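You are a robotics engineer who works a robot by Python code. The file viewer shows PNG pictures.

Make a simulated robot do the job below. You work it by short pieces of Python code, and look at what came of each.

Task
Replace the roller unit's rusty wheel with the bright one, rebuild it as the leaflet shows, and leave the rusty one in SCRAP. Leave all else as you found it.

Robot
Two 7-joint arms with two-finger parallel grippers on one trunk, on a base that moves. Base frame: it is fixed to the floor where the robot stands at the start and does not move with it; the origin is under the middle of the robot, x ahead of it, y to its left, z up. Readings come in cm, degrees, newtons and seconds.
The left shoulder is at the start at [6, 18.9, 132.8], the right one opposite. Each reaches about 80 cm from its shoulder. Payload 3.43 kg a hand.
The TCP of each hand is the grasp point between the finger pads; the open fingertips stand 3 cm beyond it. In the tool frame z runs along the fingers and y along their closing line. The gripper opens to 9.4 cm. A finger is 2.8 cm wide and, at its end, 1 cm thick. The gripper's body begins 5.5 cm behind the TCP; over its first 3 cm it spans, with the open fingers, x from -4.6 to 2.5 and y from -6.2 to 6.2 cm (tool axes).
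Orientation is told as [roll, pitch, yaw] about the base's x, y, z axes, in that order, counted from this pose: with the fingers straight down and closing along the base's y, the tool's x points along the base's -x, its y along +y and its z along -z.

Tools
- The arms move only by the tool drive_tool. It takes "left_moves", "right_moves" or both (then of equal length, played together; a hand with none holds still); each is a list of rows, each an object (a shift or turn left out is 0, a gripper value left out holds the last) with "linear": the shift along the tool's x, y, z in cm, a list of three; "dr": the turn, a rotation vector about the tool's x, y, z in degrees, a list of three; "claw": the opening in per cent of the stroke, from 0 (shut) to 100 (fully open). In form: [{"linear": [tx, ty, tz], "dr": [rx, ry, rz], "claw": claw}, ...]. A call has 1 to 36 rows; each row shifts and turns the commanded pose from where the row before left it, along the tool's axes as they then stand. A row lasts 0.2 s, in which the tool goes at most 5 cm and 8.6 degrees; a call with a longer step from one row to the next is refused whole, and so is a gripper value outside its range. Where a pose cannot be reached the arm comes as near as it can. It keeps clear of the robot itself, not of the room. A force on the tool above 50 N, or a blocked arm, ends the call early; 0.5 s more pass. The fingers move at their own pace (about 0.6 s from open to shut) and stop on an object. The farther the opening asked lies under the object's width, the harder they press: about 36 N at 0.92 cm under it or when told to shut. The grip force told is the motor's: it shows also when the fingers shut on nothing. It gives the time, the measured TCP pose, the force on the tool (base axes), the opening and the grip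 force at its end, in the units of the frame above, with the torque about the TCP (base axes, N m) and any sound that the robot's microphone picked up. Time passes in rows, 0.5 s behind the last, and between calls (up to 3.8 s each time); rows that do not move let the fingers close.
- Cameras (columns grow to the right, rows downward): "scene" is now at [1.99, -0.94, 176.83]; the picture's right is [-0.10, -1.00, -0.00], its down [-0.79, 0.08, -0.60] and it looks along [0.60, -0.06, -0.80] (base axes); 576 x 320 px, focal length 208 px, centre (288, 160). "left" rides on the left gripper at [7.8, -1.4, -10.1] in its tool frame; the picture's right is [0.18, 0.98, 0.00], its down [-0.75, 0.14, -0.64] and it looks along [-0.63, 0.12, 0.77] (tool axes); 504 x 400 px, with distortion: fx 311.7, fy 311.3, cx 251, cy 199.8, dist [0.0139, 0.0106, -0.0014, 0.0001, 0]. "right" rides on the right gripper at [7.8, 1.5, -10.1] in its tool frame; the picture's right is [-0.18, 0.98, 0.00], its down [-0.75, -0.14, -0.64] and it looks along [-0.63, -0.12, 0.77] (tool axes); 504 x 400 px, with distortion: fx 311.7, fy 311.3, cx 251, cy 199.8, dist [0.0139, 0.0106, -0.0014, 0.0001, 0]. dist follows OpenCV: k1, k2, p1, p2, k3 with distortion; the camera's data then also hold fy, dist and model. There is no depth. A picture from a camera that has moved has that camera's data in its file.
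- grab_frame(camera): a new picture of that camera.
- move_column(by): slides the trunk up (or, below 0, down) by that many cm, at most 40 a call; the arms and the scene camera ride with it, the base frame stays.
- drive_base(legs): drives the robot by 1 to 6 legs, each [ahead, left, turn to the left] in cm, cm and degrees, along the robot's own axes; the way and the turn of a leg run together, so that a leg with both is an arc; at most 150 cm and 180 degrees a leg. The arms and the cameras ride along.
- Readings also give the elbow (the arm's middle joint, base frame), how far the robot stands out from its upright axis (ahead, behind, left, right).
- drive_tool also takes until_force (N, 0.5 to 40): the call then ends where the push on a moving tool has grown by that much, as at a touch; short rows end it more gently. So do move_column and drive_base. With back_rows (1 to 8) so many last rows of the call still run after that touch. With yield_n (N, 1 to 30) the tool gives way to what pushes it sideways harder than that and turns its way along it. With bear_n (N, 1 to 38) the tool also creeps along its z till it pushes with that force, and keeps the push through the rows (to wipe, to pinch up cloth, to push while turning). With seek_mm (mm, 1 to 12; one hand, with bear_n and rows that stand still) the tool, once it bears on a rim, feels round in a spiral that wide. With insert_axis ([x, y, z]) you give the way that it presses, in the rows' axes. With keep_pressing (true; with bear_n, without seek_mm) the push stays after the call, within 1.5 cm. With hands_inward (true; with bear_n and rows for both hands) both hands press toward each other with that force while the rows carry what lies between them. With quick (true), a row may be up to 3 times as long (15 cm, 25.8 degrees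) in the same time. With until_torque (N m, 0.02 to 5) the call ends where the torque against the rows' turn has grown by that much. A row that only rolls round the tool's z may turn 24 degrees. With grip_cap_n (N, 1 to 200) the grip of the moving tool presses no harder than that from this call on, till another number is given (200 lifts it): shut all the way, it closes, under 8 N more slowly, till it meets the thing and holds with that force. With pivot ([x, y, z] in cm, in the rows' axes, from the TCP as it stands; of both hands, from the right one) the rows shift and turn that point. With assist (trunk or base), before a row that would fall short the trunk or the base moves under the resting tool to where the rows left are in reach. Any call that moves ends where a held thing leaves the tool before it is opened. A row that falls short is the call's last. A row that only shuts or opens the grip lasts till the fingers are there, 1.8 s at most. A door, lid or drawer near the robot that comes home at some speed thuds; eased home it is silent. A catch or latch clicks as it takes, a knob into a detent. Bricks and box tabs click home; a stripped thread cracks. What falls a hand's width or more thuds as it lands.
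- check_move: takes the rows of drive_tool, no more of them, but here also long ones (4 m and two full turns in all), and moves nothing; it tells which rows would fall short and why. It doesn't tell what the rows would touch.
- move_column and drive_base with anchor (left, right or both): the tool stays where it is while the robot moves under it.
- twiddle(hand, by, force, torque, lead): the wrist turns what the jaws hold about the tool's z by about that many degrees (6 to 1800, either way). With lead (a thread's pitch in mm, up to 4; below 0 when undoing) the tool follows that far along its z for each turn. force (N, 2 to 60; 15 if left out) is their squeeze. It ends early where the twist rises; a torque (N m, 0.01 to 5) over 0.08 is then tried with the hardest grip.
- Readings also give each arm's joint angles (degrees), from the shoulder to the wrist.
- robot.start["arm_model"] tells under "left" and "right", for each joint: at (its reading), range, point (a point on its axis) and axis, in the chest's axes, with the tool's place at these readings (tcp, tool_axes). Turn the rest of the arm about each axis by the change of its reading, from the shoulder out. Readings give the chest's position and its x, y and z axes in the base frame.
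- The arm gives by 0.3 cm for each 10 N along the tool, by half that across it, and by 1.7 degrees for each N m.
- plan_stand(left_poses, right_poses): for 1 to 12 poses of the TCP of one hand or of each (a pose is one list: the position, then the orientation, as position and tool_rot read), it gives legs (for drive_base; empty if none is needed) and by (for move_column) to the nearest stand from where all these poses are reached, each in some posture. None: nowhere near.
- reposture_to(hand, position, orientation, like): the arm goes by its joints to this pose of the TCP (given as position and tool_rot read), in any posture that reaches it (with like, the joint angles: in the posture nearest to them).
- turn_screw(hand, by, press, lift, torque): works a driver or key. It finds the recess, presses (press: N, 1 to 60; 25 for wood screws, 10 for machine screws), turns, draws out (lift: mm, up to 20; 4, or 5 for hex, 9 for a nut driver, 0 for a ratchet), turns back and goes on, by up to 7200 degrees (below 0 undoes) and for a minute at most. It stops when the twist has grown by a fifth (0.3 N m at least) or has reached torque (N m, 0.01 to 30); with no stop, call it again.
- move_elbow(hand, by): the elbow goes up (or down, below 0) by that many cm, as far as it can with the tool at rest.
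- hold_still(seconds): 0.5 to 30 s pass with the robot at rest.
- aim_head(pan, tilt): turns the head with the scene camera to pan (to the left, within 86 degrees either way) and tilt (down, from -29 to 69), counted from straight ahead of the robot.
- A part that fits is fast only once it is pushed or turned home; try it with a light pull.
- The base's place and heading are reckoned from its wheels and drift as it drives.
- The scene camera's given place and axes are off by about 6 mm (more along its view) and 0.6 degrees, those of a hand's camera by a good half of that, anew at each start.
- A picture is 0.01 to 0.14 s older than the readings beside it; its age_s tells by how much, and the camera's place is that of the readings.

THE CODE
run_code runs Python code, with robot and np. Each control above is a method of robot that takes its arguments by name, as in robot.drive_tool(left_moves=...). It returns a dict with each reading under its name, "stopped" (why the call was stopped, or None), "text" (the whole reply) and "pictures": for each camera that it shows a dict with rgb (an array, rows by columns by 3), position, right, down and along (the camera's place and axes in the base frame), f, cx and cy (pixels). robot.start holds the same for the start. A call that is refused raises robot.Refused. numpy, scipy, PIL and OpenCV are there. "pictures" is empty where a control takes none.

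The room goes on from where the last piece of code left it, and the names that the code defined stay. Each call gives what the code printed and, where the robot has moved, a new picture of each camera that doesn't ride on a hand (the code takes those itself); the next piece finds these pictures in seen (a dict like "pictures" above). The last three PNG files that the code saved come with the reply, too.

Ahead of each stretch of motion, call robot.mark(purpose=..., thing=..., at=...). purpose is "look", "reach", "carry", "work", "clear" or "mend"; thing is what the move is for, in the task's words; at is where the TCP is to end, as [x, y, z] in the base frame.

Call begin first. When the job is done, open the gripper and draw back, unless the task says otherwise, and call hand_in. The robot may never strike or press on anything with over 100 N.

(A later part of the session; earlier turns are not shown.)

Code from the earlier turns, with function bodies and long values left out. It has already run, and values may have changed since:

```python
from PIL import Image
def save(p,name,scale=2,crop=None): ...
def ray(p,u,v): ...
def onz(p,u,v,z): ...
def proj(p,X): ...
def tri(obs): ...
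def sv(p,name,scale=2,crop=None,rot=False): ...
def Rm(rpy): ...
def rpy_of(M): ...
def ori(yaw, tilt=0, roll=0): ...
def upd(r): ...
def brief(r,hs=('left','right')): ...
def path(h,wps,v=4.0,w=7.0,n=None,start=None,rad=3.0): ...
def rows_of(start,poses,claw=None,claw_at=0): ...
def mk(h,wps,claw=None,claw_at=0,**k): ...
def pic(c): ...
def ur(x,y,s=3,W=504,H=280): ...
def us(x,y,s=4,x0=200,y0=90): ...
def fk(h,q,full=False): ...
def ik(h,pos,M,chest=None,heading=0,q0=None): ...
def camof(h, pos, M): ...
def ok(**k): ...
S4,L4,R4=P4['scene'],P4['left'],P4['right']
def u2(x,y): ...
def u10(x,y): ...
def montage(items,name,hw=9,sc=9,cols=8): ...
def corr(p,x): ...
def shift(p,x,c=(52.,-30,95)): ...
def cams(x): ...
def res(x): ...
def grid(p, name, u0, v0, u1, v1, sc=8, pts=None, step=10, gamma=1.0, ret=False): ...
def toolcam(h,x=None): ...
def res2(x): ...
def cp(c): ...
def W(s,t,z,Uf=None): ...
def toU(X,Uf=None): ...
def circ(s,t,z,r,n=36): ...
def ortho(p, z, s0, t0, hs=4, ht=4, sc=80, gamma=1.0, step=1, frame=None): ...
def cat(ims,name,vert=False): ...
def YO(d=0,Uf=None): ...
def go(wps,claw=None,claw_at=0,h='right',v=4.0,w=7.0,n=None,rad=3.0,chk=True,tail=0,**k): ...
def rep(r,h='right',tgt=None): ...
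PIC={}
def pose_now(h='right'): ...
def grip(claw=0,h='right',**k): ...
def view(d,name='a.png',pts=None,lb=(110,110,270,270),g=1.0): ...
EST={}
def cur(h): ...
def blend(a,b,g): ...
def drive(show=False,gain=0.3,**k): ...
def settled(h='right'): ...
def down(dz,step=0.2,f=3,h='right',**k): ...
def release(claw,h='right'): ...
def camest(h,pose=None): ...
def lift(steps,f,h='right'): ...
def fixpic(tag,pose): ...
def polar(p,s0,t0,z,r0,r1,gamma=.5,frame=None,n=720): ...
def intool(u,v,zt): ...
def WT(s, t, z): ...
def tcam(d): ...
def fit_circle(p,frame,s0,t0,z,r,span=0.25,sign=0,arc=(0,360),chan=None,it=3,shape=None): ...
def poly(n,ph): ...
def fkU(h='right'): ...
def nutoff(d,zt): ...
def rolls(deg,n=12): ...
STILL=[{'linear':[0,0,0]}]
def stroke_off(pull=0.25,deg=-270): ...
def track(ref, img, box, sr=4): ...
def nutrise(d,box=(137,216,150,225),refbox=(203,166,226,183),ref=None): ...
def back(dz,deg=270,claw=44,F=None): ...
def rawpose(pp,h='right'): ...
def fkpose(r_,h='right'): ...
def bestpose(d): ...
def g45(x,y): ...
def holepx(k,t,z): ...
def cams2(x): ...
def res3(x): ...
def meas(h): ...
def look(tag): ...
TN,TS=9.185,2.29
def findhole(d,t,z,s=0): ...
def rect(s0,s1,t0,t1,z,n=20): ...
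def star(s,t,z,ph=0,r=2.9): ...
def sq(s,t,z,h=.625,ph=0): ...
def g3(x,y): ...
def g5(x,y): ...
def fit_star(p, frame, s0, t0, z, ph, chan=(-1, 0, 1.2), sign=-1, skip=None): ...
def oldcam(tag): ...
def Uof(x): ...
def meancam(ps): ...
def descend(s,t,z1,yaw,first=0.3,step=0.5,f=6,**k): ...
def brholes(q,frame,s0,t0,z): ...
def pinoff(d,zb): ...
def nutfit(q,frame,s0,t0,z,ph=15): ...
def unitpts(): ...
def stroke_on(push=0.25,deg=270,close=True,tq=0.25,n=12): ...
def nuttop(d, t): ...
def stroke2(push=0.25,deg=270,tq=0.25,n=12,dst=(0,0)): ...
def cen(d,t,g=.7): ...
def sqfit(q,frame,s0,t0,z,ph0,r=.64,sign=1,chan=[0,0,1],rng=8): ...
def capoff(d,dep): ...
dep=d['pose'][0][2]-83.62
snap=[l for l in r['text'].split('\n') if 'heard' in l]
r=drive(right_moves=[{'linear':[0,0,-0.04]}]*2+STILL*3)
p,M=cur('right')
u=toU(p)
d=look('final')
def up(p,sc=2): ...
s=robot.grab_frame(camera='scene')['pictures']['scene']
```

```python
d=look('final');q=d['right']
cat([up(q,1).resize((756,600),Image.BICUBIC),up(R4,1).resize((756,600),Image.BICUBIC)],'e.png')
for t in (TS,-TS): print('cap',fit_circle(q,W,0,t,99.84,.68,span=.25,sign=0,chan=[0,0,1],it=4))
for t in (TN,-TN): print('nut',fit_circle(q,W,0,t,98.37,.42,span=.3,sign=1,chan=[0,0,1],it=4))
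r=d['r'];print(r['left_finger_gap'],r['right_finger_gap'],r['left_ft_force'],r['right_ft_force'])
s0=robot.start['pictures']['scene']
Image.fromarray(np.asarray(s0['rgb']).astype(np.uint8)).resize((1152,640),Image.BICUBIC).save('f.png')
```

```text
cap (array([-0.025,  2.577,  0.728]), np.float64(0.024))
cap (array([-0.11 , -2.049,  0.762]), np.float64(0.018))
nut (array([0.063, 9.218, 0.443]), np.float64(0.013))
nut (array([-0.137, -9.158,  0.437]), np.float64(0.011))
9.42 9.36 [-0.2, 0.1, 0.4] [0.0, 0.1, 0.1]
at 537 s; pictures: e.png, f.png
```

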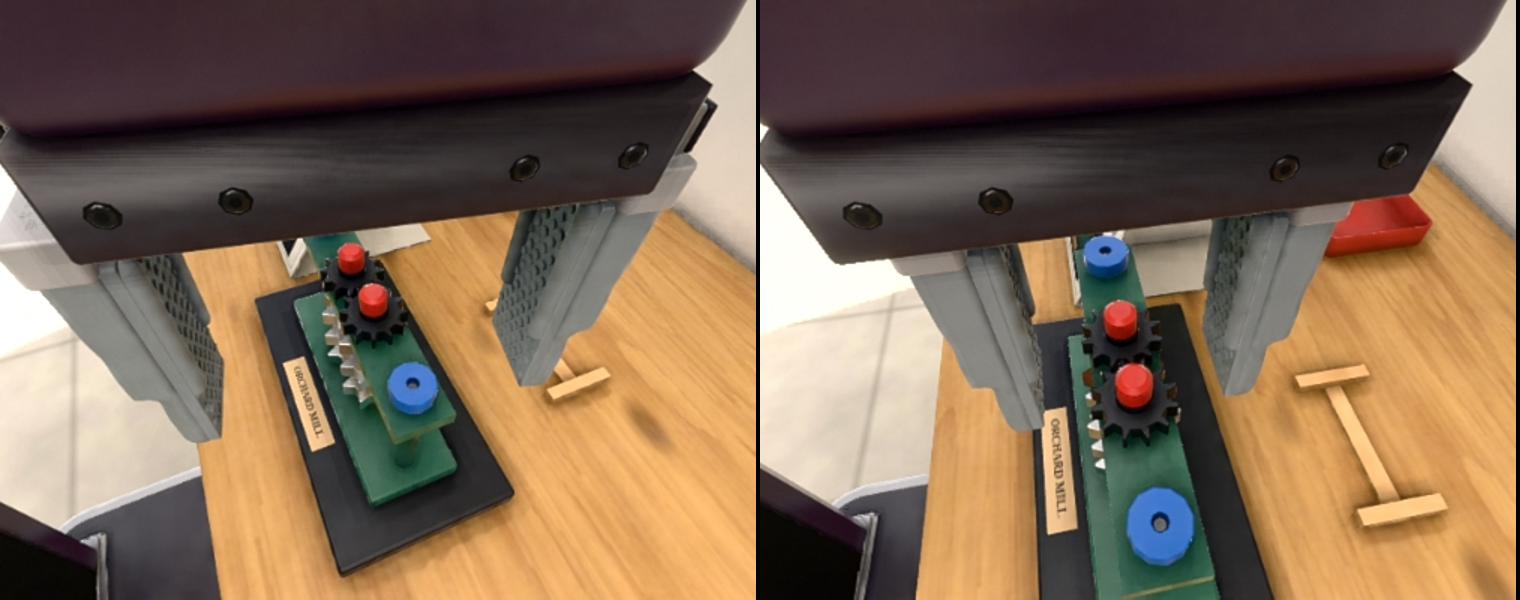

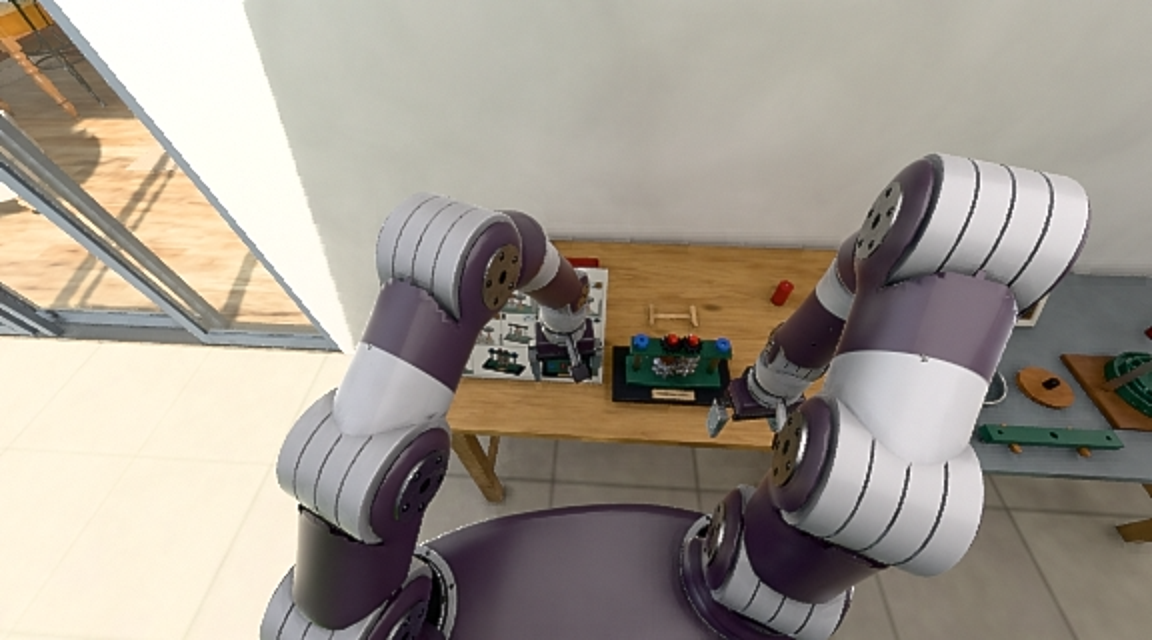

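Request:
hand_in()

```text
Handed in.
```

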